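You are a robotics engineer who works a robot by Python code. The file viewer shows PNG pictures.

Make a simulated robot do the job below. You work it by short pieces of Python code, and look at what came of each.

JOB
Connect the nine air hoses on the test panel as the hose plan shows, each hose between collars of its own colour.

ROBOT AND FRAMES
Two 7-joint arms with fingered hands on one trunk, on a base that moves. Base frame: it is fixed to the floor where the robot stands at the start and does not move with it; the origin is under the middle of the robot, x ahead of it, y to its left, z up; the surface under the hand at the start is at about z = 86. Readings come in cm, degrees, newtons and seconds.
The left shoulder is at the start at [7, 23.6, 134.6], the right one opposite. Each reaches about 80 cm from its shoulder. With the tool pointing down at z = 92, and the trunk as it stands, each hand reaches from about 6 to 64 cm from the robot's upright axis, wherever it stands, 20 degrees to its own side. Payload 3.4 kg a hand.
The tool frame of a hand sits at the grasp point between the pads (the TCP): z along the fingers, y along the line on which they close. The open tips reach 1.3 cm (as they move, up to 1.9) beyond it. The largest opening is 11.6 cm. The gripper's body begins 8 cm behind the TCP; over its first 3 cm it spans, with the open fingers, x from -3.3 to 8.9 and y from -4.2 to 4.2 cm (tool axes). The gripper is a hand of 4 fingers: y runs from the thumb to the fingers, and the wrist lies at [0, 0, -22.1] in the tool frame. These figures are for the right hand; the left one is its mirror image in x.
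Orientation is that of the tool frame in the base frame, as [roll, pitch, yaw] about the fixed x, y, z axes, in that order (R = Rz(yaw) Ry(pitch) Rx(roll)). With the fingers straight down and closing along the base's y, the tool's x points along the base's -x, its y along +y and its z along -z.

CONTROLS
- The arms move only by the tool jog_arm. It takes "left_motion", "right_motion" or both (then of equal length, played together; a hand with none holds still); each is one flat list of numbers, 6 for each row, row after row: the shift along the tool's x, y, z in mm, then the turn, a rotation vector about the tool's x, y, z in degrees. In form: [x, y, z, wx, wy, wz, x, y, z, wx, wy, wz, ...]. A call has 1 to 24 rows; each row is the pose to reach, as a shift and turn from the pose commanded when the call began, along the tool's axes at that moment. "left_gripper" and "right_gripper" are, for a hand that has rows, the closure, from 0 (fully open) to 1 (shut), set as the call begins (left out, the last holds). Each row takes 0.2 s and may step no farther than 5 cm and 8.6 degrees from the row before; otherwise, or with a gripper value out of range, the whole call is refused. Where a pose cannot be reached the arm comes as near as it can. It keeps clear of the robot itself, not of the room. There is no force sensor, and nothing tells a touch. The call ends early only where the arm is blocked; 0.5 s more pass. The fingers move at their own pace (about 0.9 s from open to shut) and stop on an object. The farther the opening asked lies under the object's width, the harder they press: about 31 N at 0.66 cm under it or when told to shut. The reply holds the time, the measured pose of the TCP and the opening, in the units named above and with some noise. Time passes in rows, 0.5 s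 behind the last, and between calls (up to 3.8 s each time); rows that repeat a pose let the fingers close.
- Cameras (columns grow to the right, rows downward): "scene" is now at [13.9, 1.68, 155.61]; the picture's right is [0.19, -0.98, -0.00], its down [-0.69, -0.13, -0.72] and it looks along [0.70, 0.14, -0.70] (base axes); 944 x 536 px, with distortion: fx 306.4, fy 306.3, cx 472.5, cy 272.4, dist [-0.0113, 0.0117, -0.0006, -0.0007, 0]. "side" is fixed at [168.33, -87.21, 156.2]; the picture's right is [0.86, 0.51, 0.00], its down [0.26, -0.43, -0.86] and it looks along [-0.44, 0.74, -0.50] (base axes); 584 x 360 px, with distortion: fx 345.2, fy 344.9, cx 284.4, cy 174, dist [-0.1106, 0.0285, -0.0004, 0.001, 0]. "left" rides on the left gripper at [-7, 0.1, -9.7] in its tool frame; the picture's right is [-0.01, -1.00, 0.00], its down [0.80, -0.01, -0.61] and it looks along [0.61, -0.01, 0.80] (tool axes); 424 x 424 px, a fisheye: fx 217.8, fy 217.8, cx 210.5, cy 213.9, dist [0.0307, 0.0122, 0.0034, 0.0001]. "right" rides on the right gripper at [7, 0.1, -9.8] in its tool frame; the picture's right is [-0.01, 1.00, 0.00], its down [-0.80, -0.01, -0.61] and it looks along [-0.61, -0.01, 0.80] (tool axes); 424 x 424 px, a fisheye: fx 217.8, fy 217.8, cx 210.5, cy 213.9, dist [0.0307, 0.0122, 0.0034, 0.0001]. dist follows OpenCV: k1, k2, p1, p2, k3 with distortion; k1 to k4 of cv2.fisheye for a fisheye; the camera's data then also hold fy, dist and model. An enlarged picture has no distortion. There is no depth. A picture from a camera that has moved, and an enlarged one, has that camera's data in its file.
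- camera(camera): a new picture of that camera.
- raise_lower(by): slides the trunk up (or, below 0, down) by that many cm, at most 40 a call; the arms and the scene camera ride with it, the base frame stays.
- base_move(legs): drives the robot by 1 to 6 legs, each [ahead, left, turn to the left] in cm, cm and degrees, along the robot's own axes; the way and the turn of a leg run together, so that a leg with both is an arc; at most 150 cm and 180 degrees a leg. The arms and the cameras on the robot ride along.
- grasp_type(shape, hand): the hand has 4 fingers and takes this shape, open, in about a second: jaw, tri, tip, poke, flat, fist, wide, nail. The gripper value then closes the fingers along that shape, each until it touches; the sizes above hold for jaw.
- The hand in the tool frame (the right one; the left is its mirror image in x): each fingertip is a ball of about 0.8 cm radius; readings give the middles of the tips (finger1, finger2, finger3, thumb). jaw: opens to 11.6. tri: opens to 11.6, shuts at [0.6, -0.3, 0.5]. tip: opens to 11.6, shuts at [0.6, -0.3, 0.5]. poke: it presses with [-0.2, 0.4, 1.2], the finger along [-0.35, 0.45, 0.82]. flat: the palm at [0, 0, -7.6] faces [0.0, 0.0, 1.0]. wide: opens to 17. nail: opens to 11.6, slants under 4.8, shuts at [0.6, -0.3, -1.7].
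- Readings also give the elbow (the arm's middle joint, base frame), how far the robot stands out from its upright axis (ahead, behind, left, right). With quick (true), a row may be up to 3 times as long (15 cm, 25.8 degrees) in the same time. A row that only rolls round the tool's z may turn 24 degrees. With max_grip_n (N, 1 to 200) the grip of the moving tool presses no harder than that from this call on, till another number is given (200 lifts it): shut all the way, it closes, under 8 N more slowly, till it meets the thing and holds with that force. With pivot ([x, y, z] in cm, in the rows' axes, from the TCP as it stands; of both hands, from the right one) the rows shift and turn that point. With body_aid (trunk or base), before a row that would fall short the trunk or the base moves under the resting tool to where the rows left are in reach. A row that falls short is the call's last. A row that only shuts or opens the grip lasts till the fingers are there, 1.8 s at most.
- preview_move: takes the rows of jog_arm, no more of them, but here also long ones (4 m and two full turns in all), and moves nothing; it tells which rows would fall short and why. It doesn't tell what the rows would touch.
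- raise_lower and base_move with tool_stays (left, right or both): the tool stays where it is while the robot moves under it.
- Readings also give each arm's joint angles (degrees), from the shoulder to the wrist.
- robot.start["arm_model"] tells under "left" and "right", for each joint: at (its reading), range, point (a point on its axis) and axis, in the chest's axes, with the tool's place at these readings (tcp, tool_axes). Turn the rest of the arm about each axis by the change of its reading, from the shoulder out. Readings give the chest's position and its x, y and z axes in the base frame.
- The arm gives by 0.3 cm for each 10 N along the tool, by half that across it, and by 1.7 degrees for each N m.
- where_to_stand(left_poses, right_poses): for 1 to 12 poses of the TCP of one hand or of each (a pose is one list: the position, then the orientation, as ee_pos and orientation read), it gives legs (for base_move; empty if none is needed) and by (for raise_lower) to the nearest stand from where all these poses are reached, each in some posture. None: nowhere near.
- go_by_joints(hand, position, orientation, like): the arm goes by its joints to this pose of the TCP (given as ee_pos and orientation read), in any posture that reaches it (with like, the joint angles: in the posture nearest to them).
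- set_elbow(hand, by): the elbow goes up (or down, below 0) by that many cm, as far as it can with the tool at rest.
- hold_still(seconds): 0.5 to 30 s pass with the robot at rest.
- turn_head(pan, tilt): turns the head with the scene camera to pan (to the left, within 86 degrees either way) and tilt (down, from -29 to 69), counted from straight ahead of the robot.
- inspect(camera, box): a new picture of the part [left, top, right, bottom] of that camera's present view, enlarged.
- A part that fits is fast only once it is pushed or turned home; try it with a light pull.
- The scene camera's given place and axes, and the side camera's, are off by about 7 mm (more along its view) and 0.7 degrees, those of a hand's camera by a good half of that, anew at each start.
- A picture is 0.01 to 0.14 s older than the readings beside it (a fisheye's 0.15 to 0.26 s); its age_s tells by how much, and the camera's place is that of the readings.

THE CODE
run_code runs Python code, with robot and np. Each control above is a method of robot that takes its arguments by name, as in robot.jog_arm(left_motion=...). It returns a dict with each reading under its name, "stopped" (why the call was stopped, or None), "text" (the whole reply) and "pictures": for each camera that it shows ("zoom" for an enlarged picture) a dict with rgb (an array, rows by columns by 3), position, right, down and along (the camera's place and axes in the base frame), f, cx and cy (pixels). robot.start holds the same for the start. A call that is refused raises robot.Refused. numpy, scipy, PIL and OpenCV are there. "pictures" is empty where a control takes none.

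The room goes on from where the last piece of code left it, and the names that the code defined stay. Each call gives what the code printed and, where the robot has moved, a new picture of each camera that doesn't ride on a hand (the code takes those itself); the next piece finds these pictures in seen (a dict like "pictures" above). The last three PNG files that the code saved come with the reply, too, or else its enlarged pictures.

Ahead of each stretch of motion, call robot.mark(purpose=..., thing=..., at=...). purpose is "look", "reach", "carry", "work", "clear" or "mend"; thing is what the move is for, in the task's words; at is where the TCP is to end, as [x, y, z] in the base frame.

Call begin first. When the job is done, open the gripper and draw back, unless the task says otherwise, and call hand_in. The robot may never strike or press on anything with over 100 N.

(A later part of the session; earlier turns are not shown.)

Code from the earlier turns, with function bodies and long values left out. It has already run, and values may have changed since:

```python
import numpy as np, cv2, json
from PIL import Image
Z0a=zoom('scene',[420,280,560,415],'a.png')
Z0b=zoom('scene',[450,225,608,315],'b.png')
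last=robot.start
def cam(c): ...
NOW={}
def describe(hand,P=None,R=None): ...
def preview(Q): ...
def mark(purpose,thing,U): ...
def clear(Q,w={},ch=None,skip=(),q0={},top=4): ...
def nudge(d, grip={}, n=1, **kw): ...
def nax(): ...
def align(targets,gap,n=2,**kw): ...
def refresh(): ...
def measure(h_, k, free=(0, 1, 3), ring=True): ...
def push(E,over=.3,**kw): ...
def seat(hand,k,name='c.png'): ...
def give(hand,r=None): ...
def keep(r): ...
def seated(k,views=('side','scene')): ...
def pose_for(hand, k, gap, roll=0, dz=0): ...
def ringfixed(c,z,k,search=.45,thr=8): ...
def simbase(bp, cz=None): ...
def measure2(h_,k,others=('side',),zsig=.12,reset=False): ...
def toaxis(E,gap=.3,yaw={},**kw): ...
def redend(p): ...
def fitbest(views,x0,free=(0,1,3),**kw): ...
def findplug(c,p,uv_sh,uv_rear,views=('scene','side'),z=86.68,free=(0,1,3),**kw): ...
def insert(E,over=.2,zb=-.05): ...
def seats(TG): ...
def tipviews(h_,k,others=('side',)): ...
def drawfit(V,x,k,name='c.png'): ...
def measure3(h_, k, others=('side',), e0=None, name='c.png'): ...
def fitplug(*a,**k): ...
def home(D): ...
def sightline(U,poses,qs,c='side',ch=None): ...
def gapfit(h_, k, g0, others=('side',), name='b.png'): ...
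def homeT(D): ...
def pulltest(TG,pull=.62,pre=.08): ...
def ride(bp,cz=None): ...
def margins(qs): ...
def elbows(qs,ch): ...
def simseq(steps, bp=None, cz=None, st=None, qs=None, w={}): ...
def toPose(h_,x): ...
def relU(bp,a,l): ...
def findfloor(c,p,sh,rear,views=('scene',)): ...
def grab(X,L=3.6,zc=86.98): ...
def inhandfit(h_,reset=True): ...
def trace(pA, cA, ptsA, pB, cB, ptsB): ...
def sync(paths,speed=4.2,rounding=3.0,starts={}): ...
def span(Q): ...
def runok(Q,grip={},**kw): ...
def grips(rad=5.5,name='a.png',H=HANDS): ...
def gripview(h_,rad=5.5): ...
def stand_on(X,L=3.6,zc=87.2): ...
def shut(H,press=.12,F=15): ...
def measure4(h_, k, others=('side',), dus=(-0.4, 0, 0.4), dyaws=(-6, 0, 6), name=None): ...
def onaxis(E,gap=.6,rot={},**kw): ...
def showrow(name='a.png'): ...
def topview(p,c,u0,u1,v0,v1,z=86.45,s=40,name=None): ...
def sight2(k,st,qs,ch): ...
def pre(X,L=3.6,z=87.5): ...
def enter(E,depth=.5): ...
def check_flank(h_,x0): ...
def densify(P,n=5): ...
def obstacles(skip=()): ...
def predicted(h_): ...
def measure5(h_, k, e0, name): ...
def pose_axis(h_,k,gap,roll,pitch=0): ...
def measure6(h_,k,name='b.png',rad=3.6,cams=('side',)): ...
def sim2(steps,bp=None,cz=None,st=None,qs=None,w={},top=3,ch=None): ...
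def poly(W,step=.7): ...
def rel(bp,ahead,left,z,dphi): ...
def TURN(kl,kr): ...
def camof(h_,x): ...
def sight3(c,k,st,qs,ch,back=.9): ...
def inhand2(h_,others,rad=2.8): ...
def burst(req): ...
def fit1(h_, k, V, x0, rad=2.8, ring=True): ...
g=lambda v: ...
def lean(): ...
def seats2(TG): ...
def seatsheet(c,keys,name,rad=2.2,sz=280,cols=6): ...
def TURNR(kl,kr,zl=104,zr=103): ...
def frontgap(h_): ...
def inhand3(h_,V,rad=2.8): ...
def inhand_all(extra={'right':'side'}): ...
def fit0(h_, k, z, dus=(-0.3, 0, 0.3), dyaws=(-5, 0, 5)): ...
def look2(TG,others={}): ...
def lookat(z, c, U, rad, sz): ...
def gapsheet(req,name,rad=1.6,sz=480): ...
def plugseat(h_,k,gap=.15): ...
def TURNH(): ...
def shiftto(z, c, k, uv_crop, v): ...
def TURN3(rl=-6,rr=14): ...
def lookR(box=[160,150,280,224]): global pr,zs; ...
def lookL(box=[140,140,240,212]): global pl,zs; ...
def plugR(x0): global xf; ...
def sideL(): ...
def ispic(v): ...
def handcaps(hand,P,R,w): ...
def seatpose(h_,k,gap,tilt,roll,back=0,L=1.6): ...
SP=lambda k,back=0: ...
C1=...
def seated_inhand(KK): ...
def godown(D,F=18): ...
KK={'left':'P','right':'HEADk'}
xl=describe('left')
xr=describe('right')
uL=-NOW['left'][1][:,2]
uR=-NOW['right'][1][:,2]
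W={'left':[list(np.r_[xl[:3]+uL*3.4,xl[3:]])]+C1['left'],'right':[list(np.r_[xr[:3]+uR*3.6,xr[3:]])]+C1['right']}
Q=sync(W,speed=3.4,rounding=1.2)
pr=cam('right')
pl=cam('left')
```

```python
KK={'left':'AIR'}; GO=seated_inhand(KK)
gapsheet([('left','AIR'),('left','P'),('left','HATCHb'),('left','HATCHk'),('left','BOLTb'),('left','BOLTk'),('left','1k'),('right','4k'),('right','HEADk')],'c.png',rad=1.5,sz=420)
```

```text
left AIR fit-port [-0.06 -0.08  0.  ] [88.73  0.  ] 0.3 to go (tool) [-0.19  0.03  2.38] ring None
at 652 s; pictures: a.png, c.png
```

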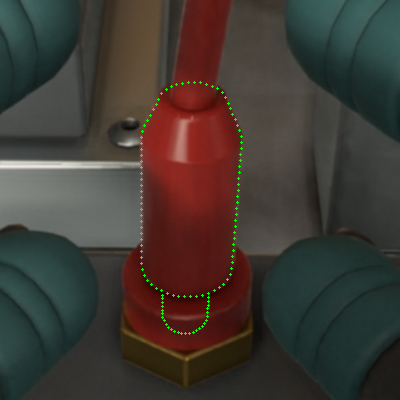

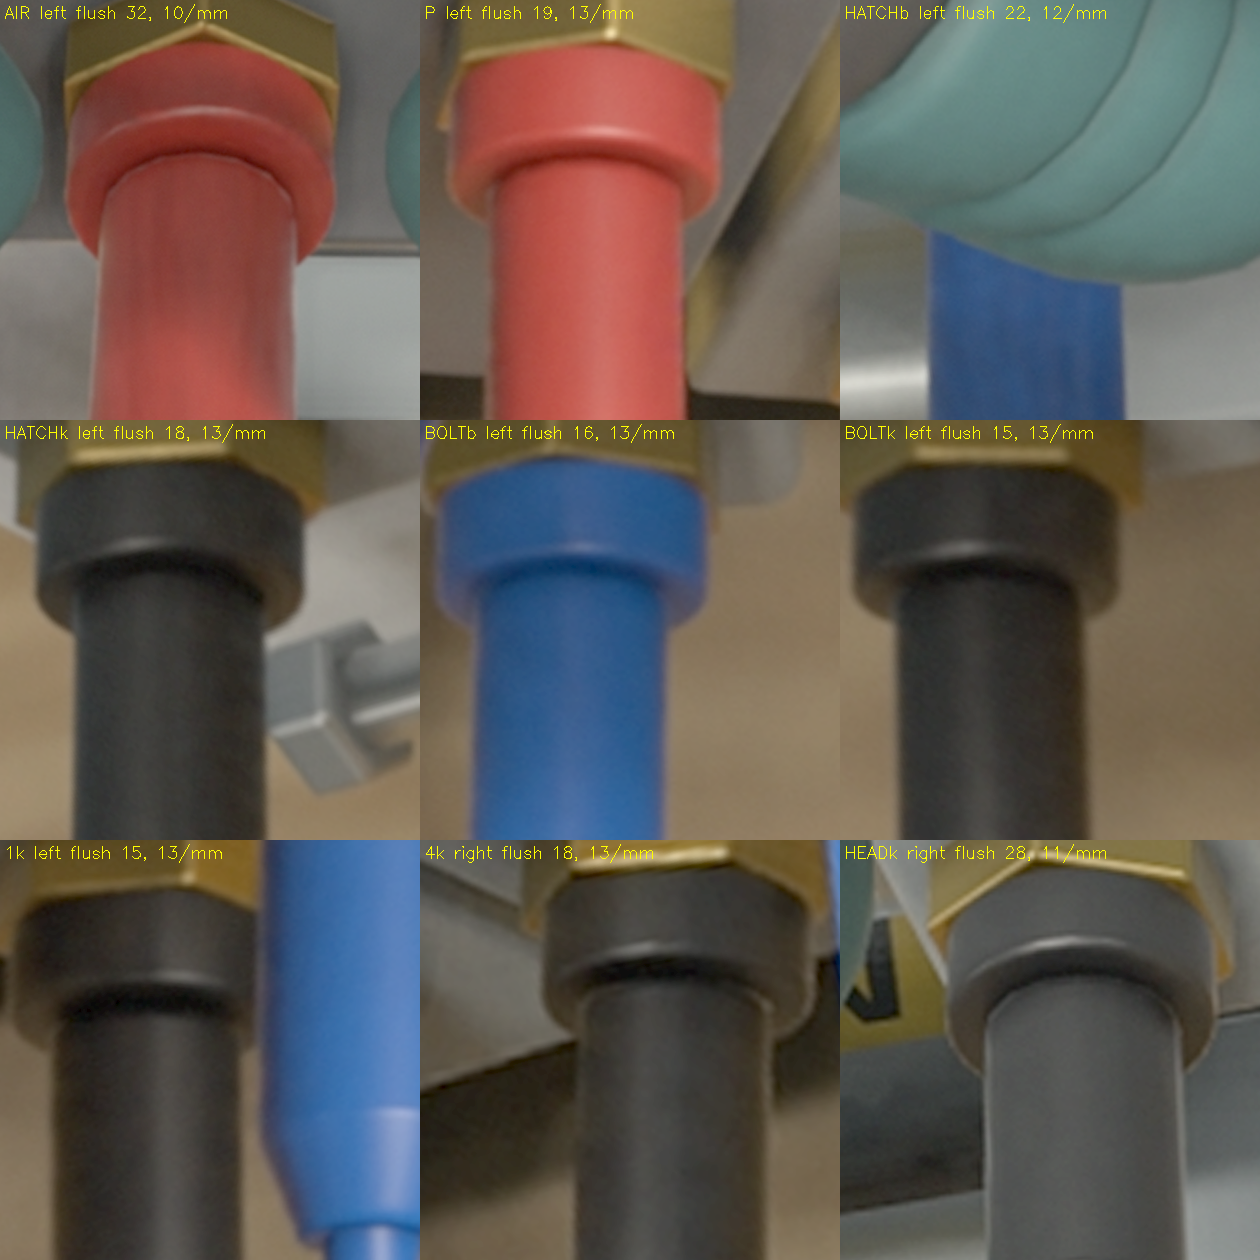

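```python
gapsheet([('scene','1k'),('right','1k'),('side','1k'),('scene','2k'),('right','2k'),('left','2k'),('scene','3k'),('right','3k'),('scene','JAWk')],'c.png',rad=1.5,sz=420)
```

```text
at 652 s; pictures: c.png
```

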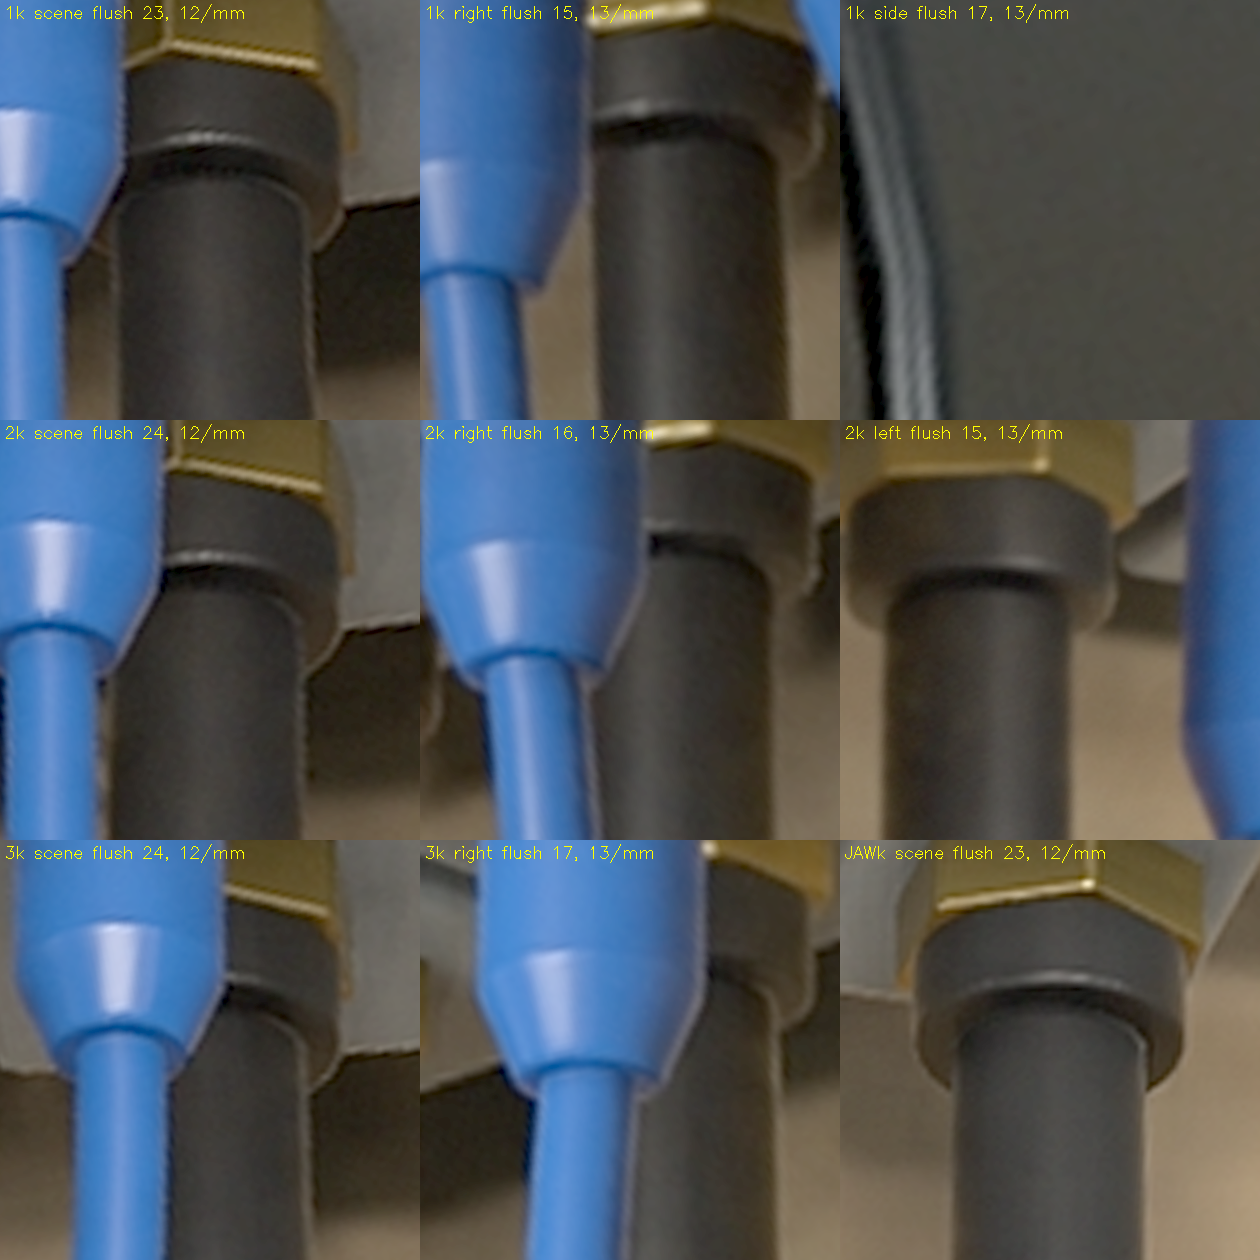

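```python
mark('mend','red plug at AIR, grip to press it home',SP('AIR'))
godown({'left':[-.1,.03,2.45]})
```

```text
left [ 59.72  25.   110.04  89.97   5.3    0.1 ] [[-1.86, 0.9, 0.55], [1.89, 1.21, 0.43], [1.88, -1.07, 0.43], [-1.93, -0.92, 0.64]] 2.2800000000000002
0.7000000000000002
at 656 s; pictures: scene, side
```

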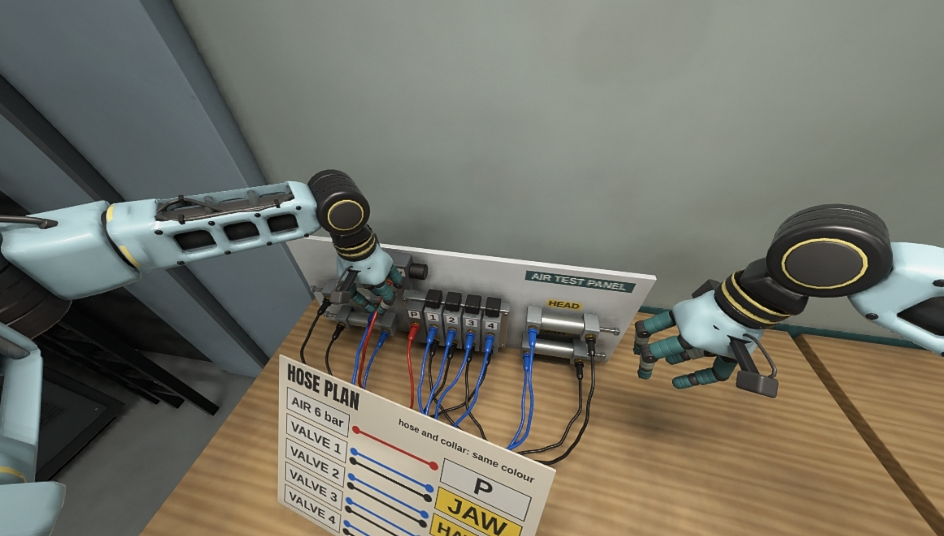

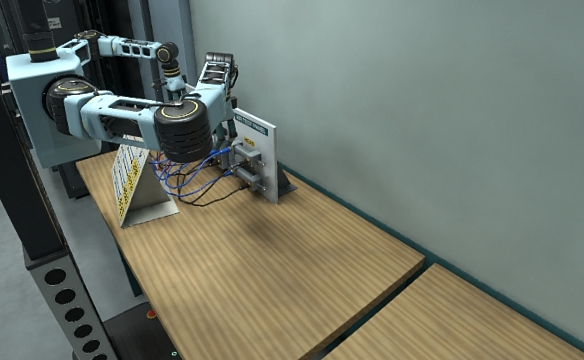

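```python
seats2(KK); grips(H=('left',))
```

```text
at 656 s; pictures: c.png, a.png
```

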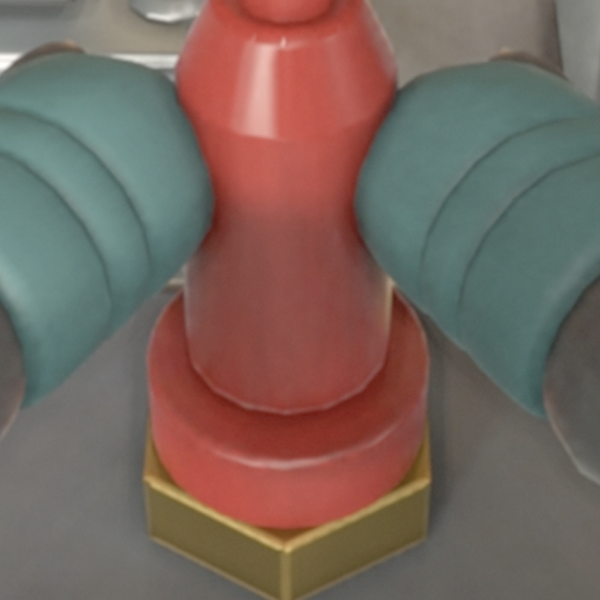

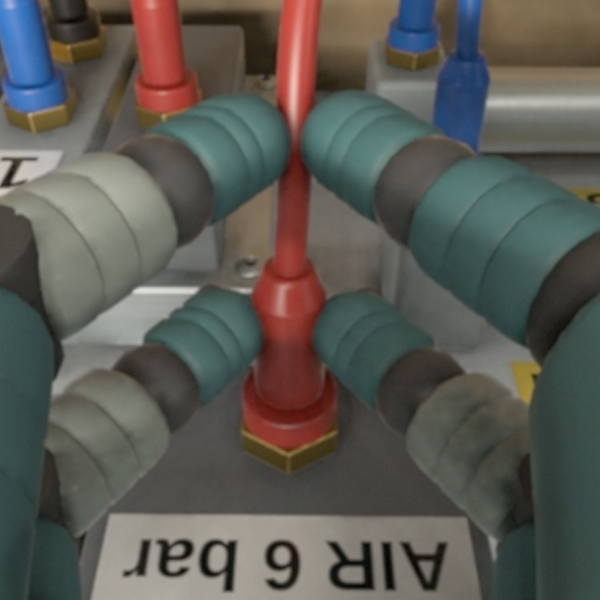

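```python
D={'left':nax()*.75}
mark('work','red plug at AIR, press home',NOW['left'][0]+D['left'])
homeT(D); print(lean())
```

```text
left moved [0.13 0.1  0.04] asked [-0.    0.75  0.  ] [[-1.86, 0.9, 0.55], [2.03, 1.16, 0.47], [1.89, -1.21, 0.47], [-1.93, -0.92, 0.64]] 0.0
chest [ 0.06 -0.3   0.02]
3.5
at 657 s; pictures: scene, side
```

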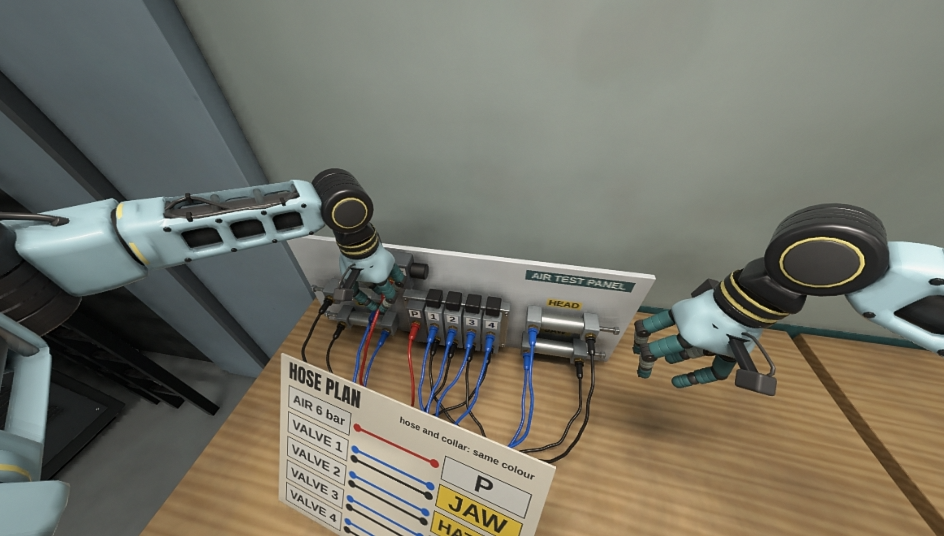

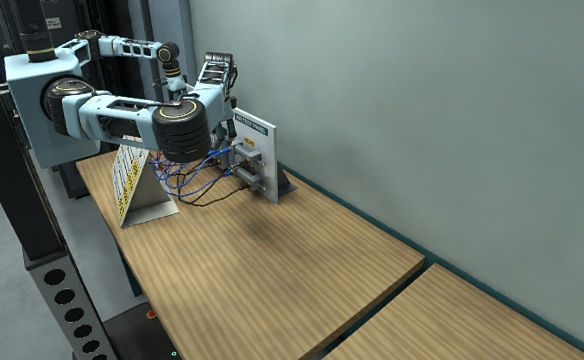

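```python
seats2(KK)
```

```text
at 657 s; pictures: c.png
```

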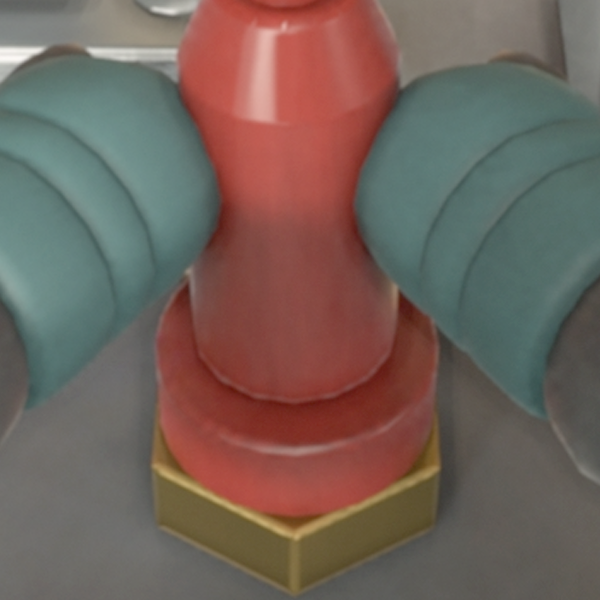

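```python
D={'left':nax()*.18+[-.04,0,.15]}
mark('work','red plug at AIR, press home',NOW['left'][0]+D['left'])
nudge({'left':[[-.04,0,.15],D['left']]}); print(lean(),frontgap('left')); seats2(KK)
```

```text
4.4 2.21
at 658 s; pictures: scene, side, c.png
```

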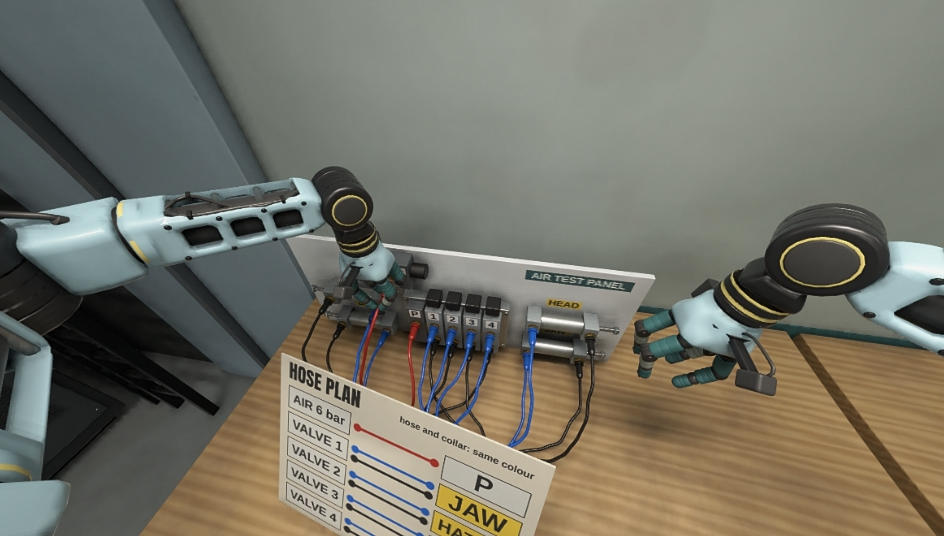

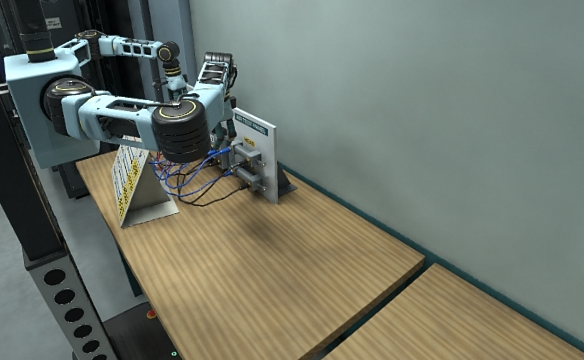

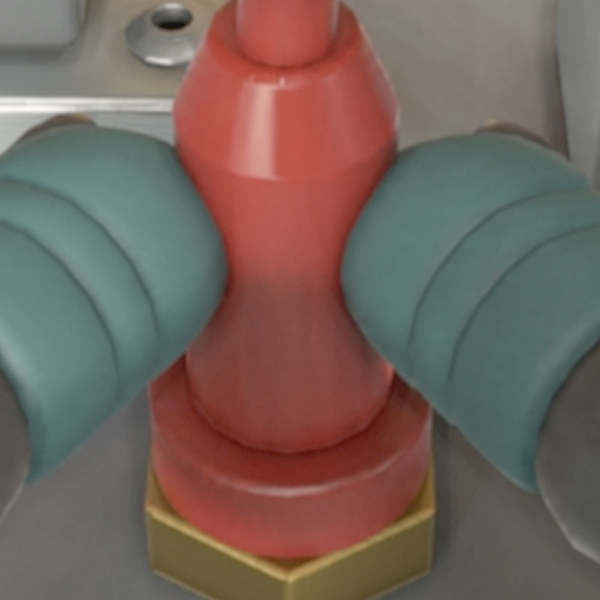

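```python
mark('clear','red plug at AIR, let go',SP('AIR',3))
nudge({'left':-nax()*.78-[0,0,.05]},n=2); print(lean())
nudge({'left':[[0,0,0]]*2},grip={'left':.66}); print(last['left_width'],lean())
xl=describe('left'); uL=-NOW['left'][1][:,2]
W={'left':[list(np.r_[xl[:3]+uL*4,xl[3:]]),[59.5,21,119,90,6,-3],[58,17,123,90,10,-8]],'right':[[106.3,16.3,115.7,90,1,12],[107,14.5,118,90,4,12],[108,12,121,90,10,14]]}
Q=sync(W,speed=3.4,rounding=1.5); qs=clear(Q,{'left':4,'right':3.3},top=4); print(margins(qs)); clear({h_:v[-3:] for h_,v in Q.items()},{'left':11.6,'right':11.6},top=3); print(preview(Q)[:40],len(Q['left']))
pl=cam('left'); Image.fromarray(cv2.resize(g(pl),(800,800),interpolation=cv2.INTER_CUBIC)).save('b.png')
```

```text
1.3
4.08 0.5
left/tip/AIR 1.6@0; left/tip/red 2.1@0; left/tip/airbox 2.3@0; left/link/airbox 2.7@0; left/tip/sign 10.2@5; left/cam/sign 10.5@0; both// 34.1@0 | n 7
{'left': ([116, 78, -95, 123, 104, -92, -44], 'min 21@j4'), 'right': ([90, 83, -69, 136, 105, -87, -36], 'min 8@j4')}
left/tip/sign 9.4@1; left/tip/airbox 10.4@0; left/tip/red 12.0@0; left/link/sign 12.2@0; right/tip/sign 14.2@0; both// 33.8@0 | n 3
every row is in reach
left fingertips at 7
at 660 s; pictures: scene, side, b.png
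```

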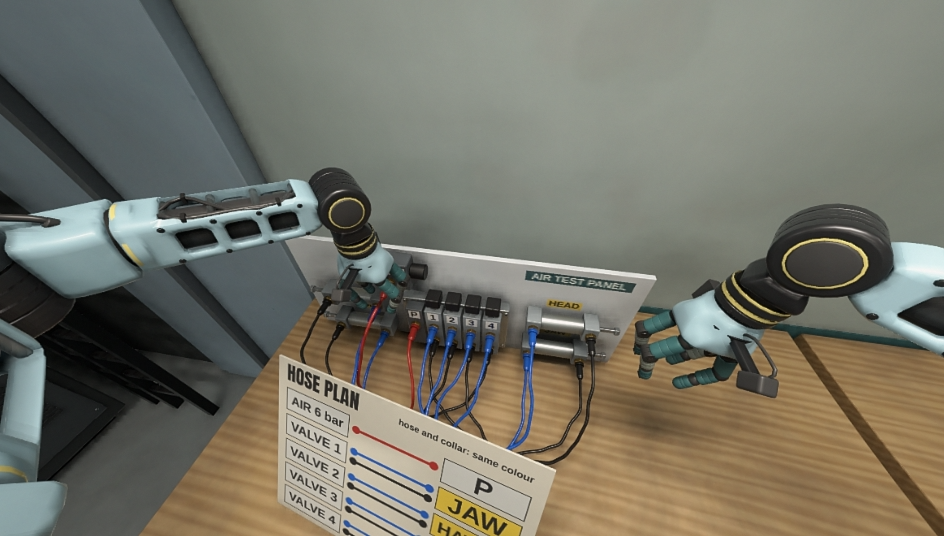

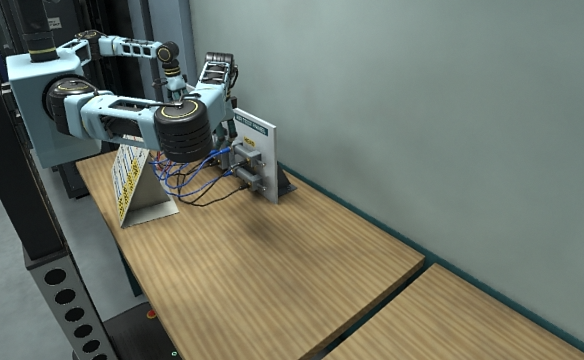

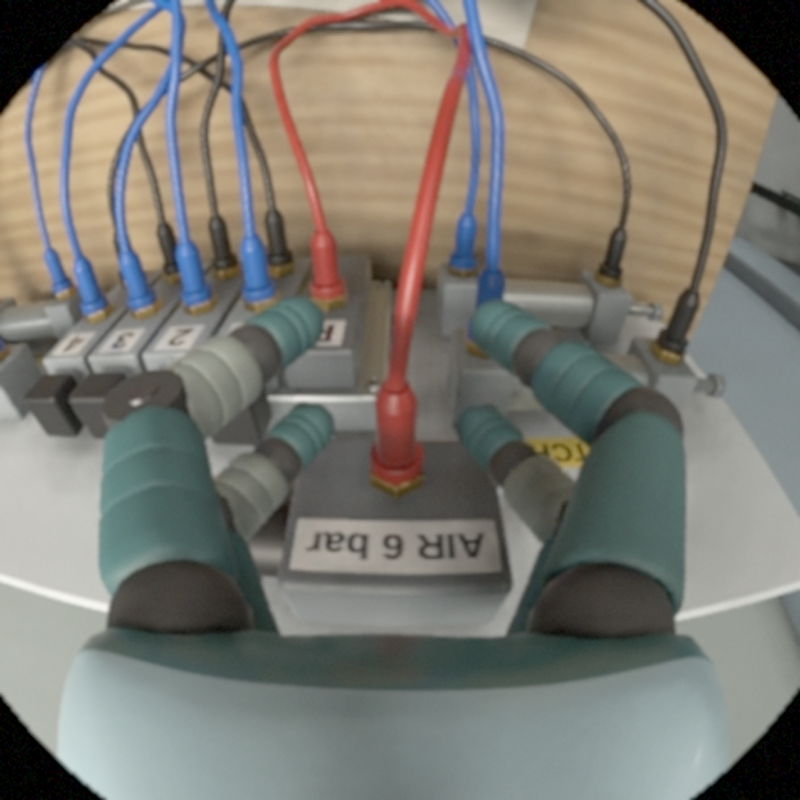

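```python
W={'left':[list(np.r_[xl[:3]+uL*4,xl[3:]]),[59.5,21,119,90,5,-2],[58.5,17.5,122,90,6,-4]],'right':[[106.5,16.8,115.6,90,0,12],[108,16,117.5,90,1,12],[110,15.5,119,90,2,12]]}
Q=sync(W,speed=3.4,rounding=1.5); qs=clear(Q,{'left':11.6,'right':11.6},top=4); print(margins(qs))
mark('clear','all hoses connected, hands back from the panel',[58.5,17.5,122])
r=runok(Q,grip={'left':0,'right':0})
```

```text
left/tip/airbox 3.1@0; left/link/airbox 3.4@0; left/tip/solen 4.4@0; left/tip/AIR 5.1@0; left/tip/sign 9.3@5; left/cam/sign 10.4@0; both// 31.1@0 | n 7
{'left': ([115, 72, -97, 119, 104, -94, -42], 'min 20@j6'), 'right': ([88, 75, -73, 122, 104, -93, -41], 'min 21@j6')}
{"left joints allow a turn about the tool's z of": [130.0, -210.0], "right joints allow a turn about the tool's z of": [210.0, -130.0]}
None
left [ 58.34  17.27 121.78  89.92   5.99  -4.25] w 11.48 elb [ 36.51  -6.93 136.75] q [112.9, 73.6, -93.9, 120.6, 103.2, -94.9, -41.8]
right [110.04  15.72 118.98  90.06   1.69  12.02] w 11.59 elb [134.87  -6.87 133.27] q [87.2, 73.9, -71.7, 121.5, 104.3, -93.5, -41.3]
base [ 85.19 -23.57  89.8 ] chest z 132.78 t 662.0
[[-1.89, 6.63, 0.57], [1.86, 6.6, 0.46], [1.96, -6.56, 0.48], [-1.71, -6.58, 0.42]] [[1.93, 6.51, 0.49], [-1.87, 6.63, 0.5], [-1.88, -6.64, 0.52], [1.94, -6.56, 0.35]]
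at 662 s; pictures: scene, side
```

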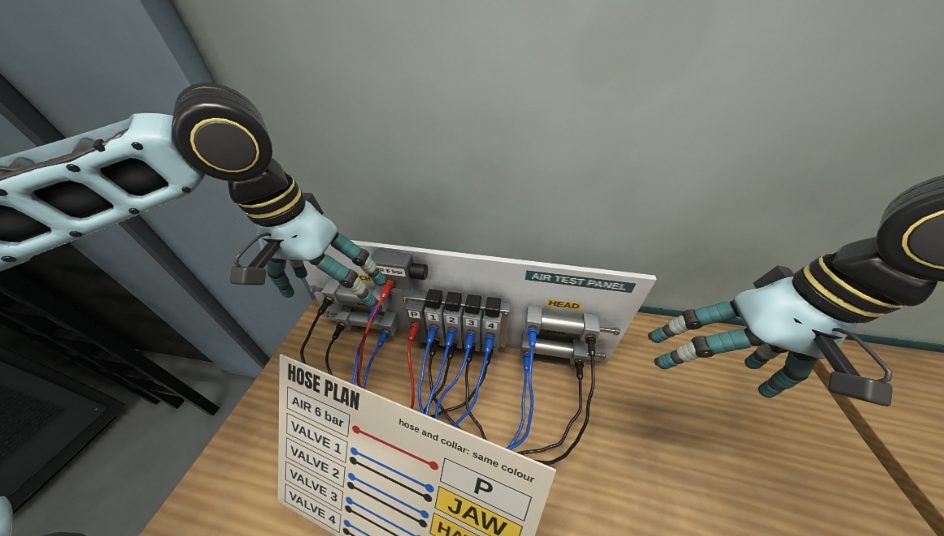

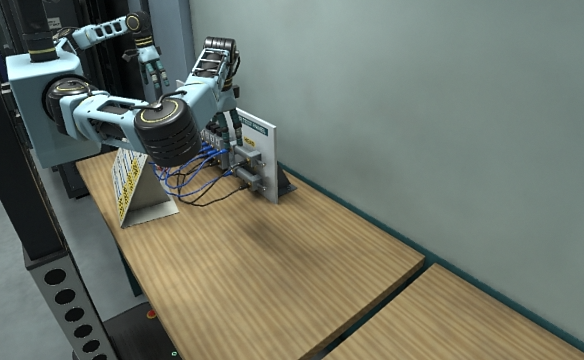

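```python
z=robot.inspect(camera='scene',box=[270,215,670,536])['pictures']['zoom']; Image.fromarray(cv2.resize(g(z),None,fx=1.5,fy=1.5,interpolation=cv2.INTER_CUBIC)).save('a.png')
pl=cam('left'); pr=cam('right')
zl=robot.inspect(camera='left',box=[30,0,394,230])['pictures']['zoom']
Image.fromarray(np.hstack([cv2.resize(g(p),(900,900),interpolation=cv2.INTER_CUBIC) for p in (pl,pr)])).save('b.png')
seatsheet('scene',['AIR','P','1b','2b','3b','4b','HATCHk','HATCHb','1k','2k','3k','4k','BOLTk','BOLTb','JAWb','JAWk','HEADb','HEADk'],'c.png')
```

```text
at 662 s; pictures: a.png, b.png, c.png
```

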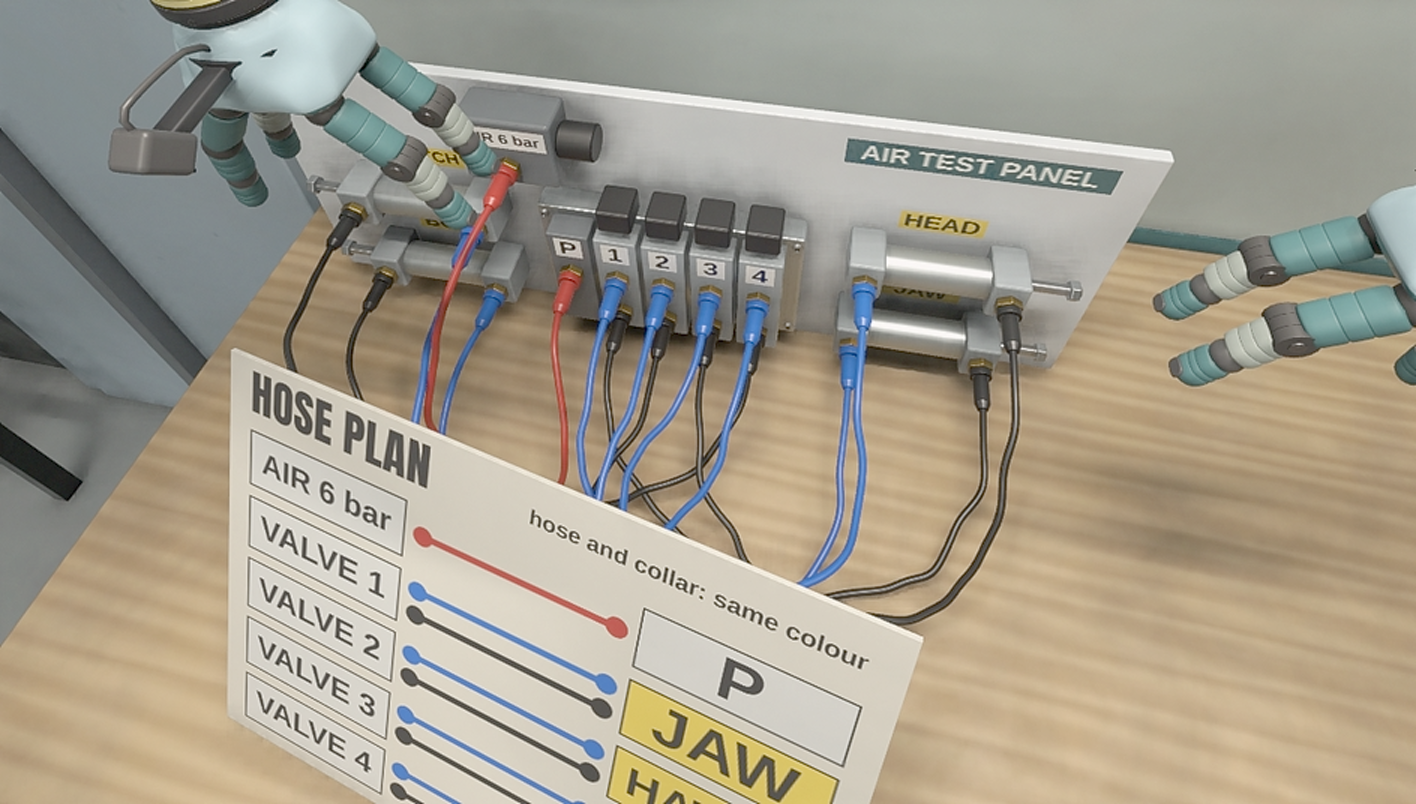

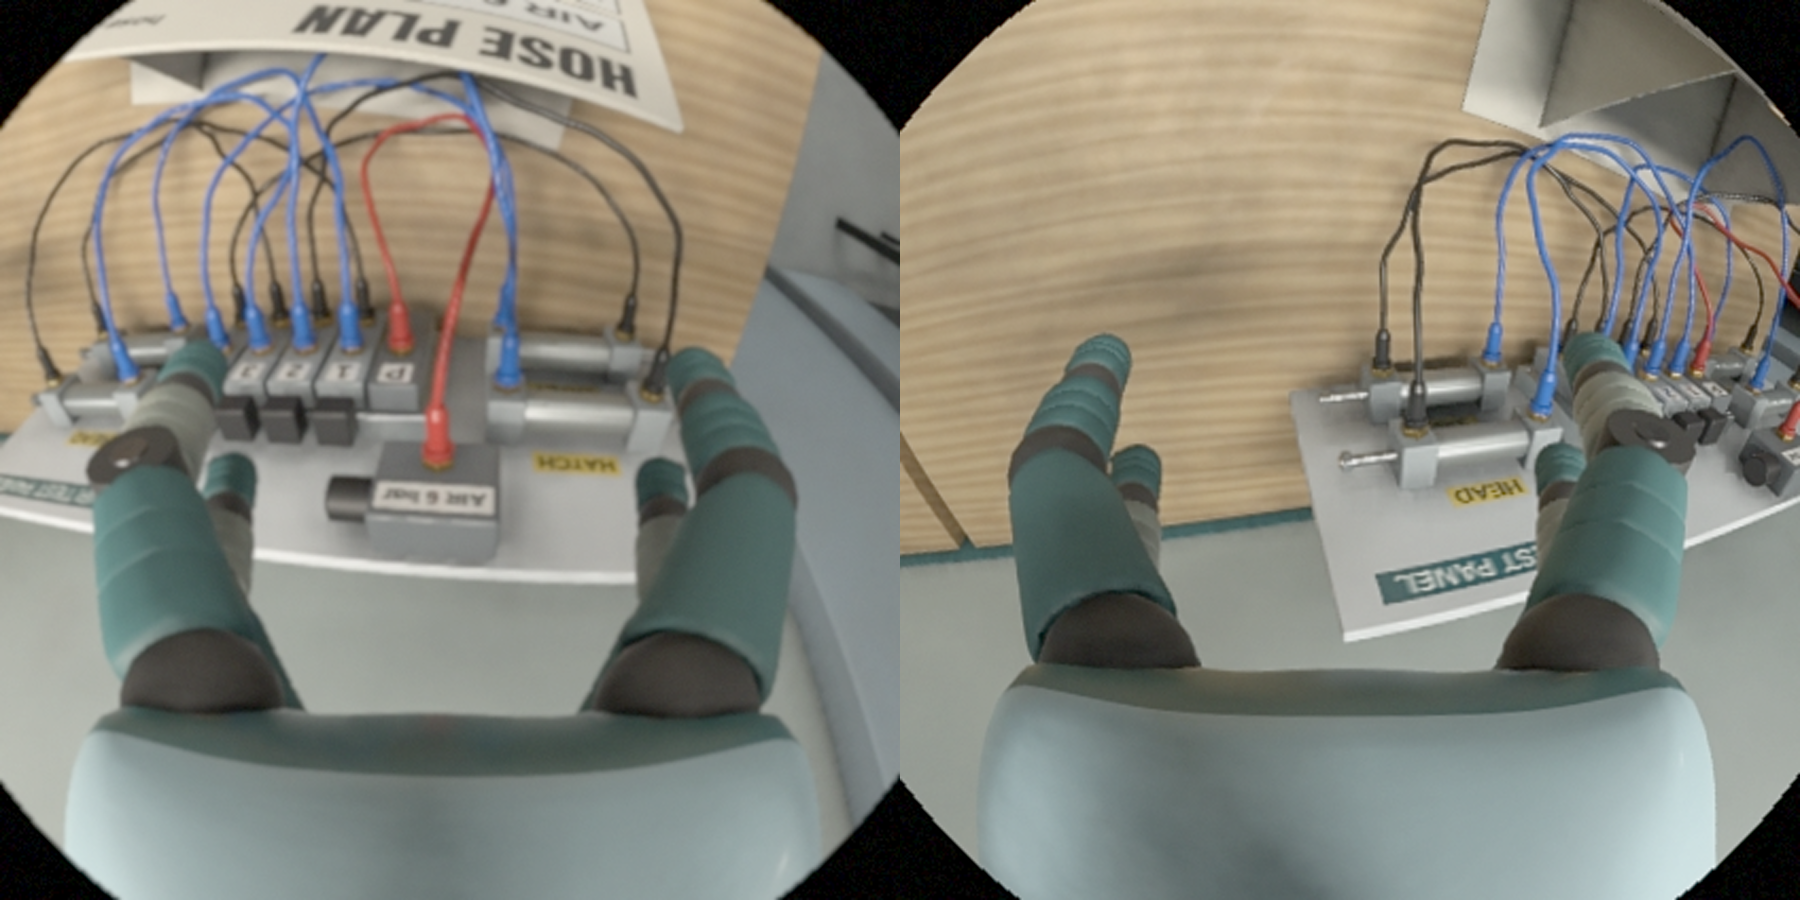

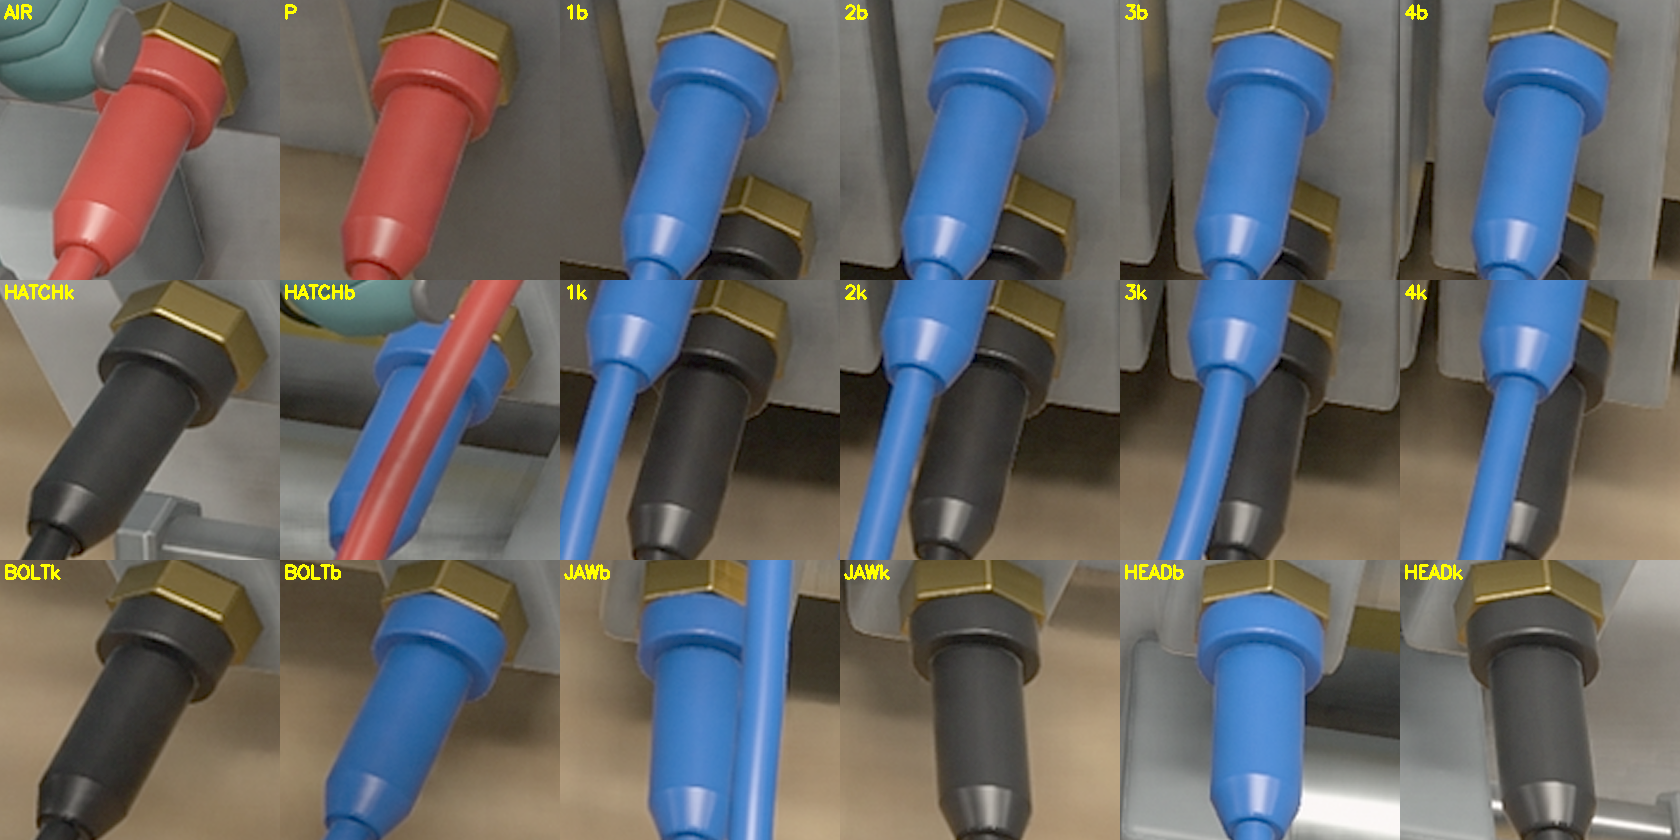

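```python
s0=robot.start['pictures']['side']['rgb']; s1=cam('side')['rgb']
Image.fromarray(np.hstack([cv2.resize(s[130:240,95:305],None,fx=4,fy=4,interpolation=cv2.INTER_CUBIC) for s in (s0,s1)])).save('a.png')
gapsheet([('left','HATCHb'),('left','AIR'),('left','3b'),('right','JAWb'),('right','HEADb'),('left','3k')],'b.png',rad=1.6,sz=400)
z=robot.inspect(camera='side',box=[100,145,170,235])['pictures']['zoom']
Image.fromarray(np.vstack([cv2.resize(Z0b['rgb'],(944,536)),cv2.resize(Z0a['rgb'],(944,536))])).save('c.png')
```

```text
at 662 s; pictures: a.png, b.png, c.png
```

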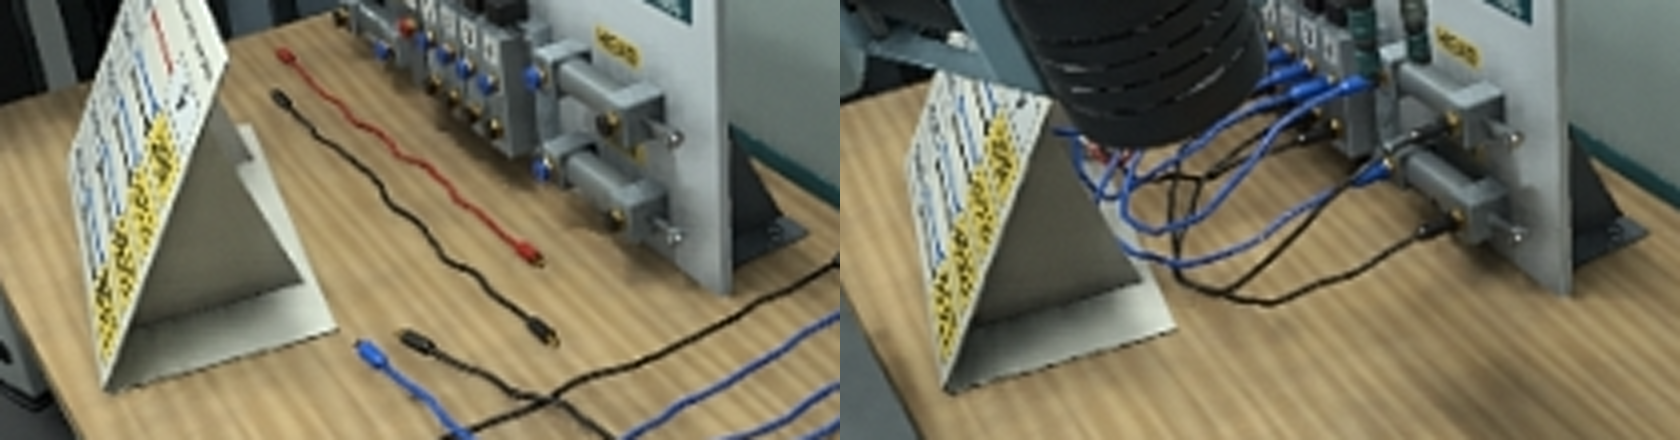

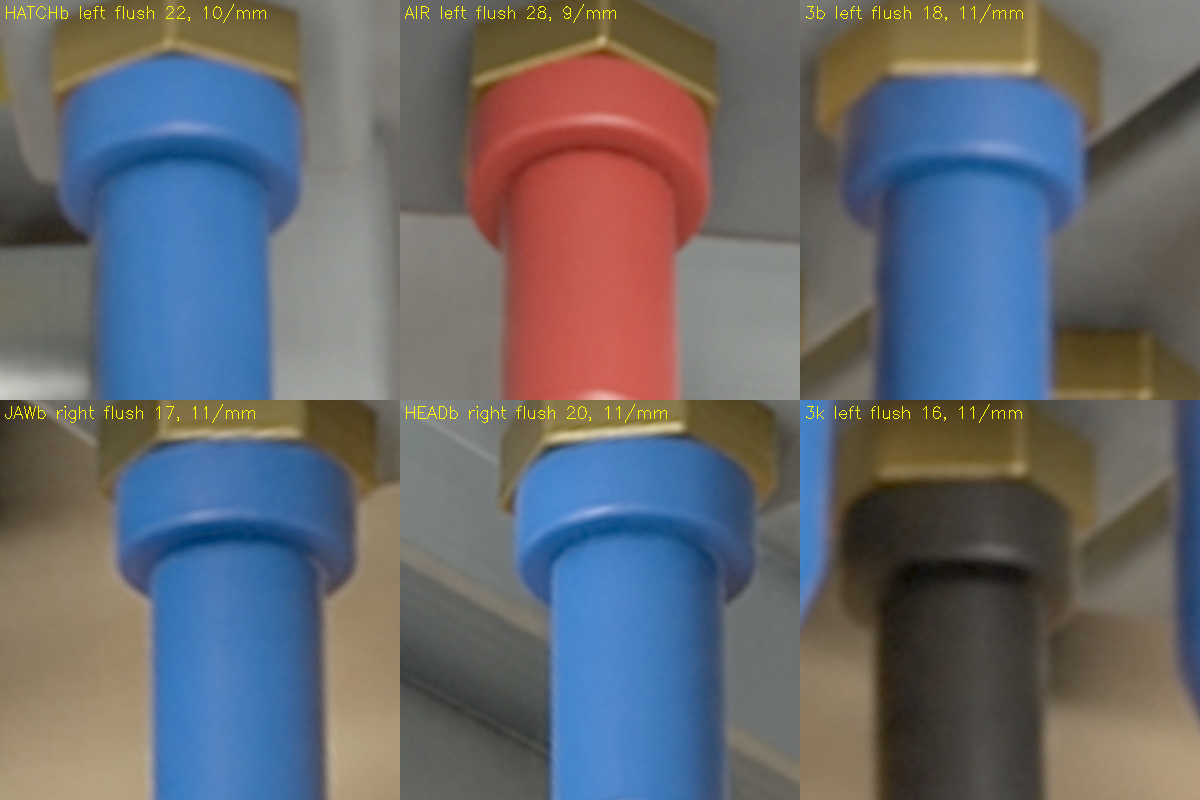

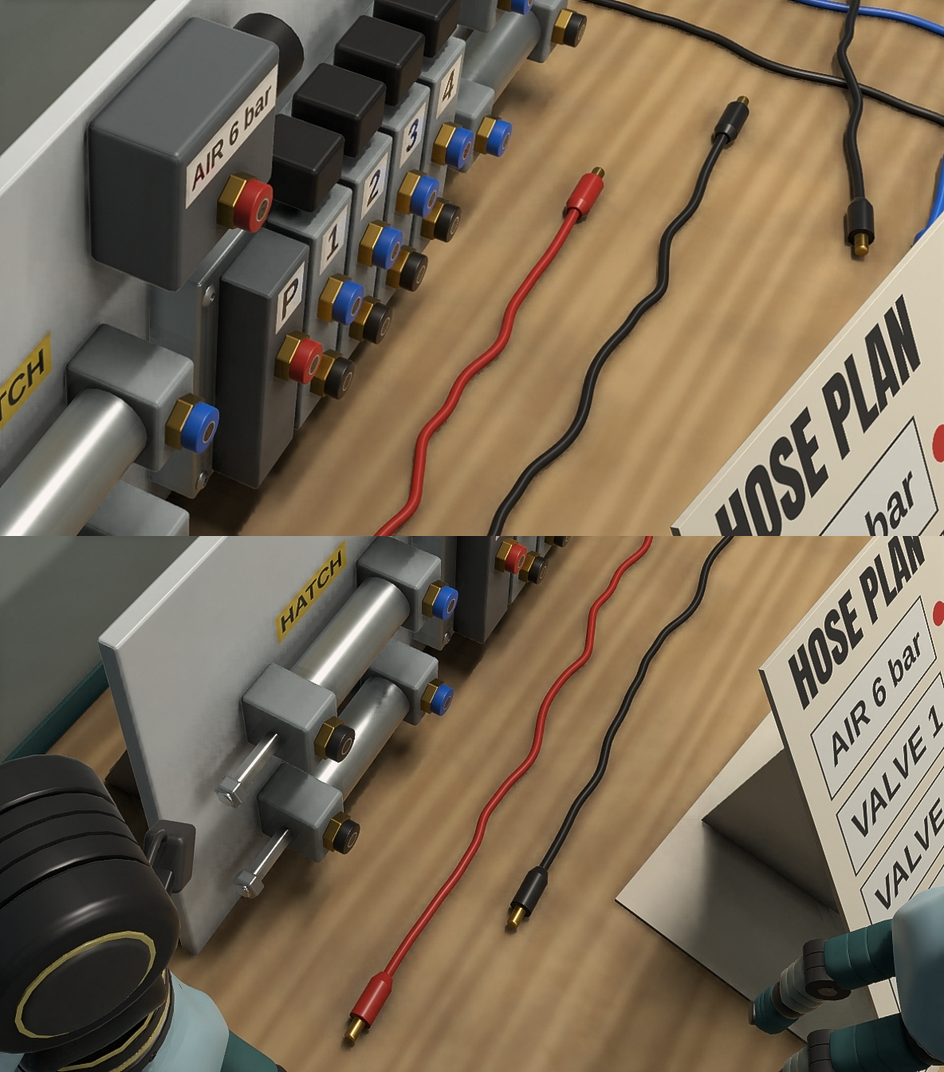

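Request:
hand_in()

```text
Handed in.
```

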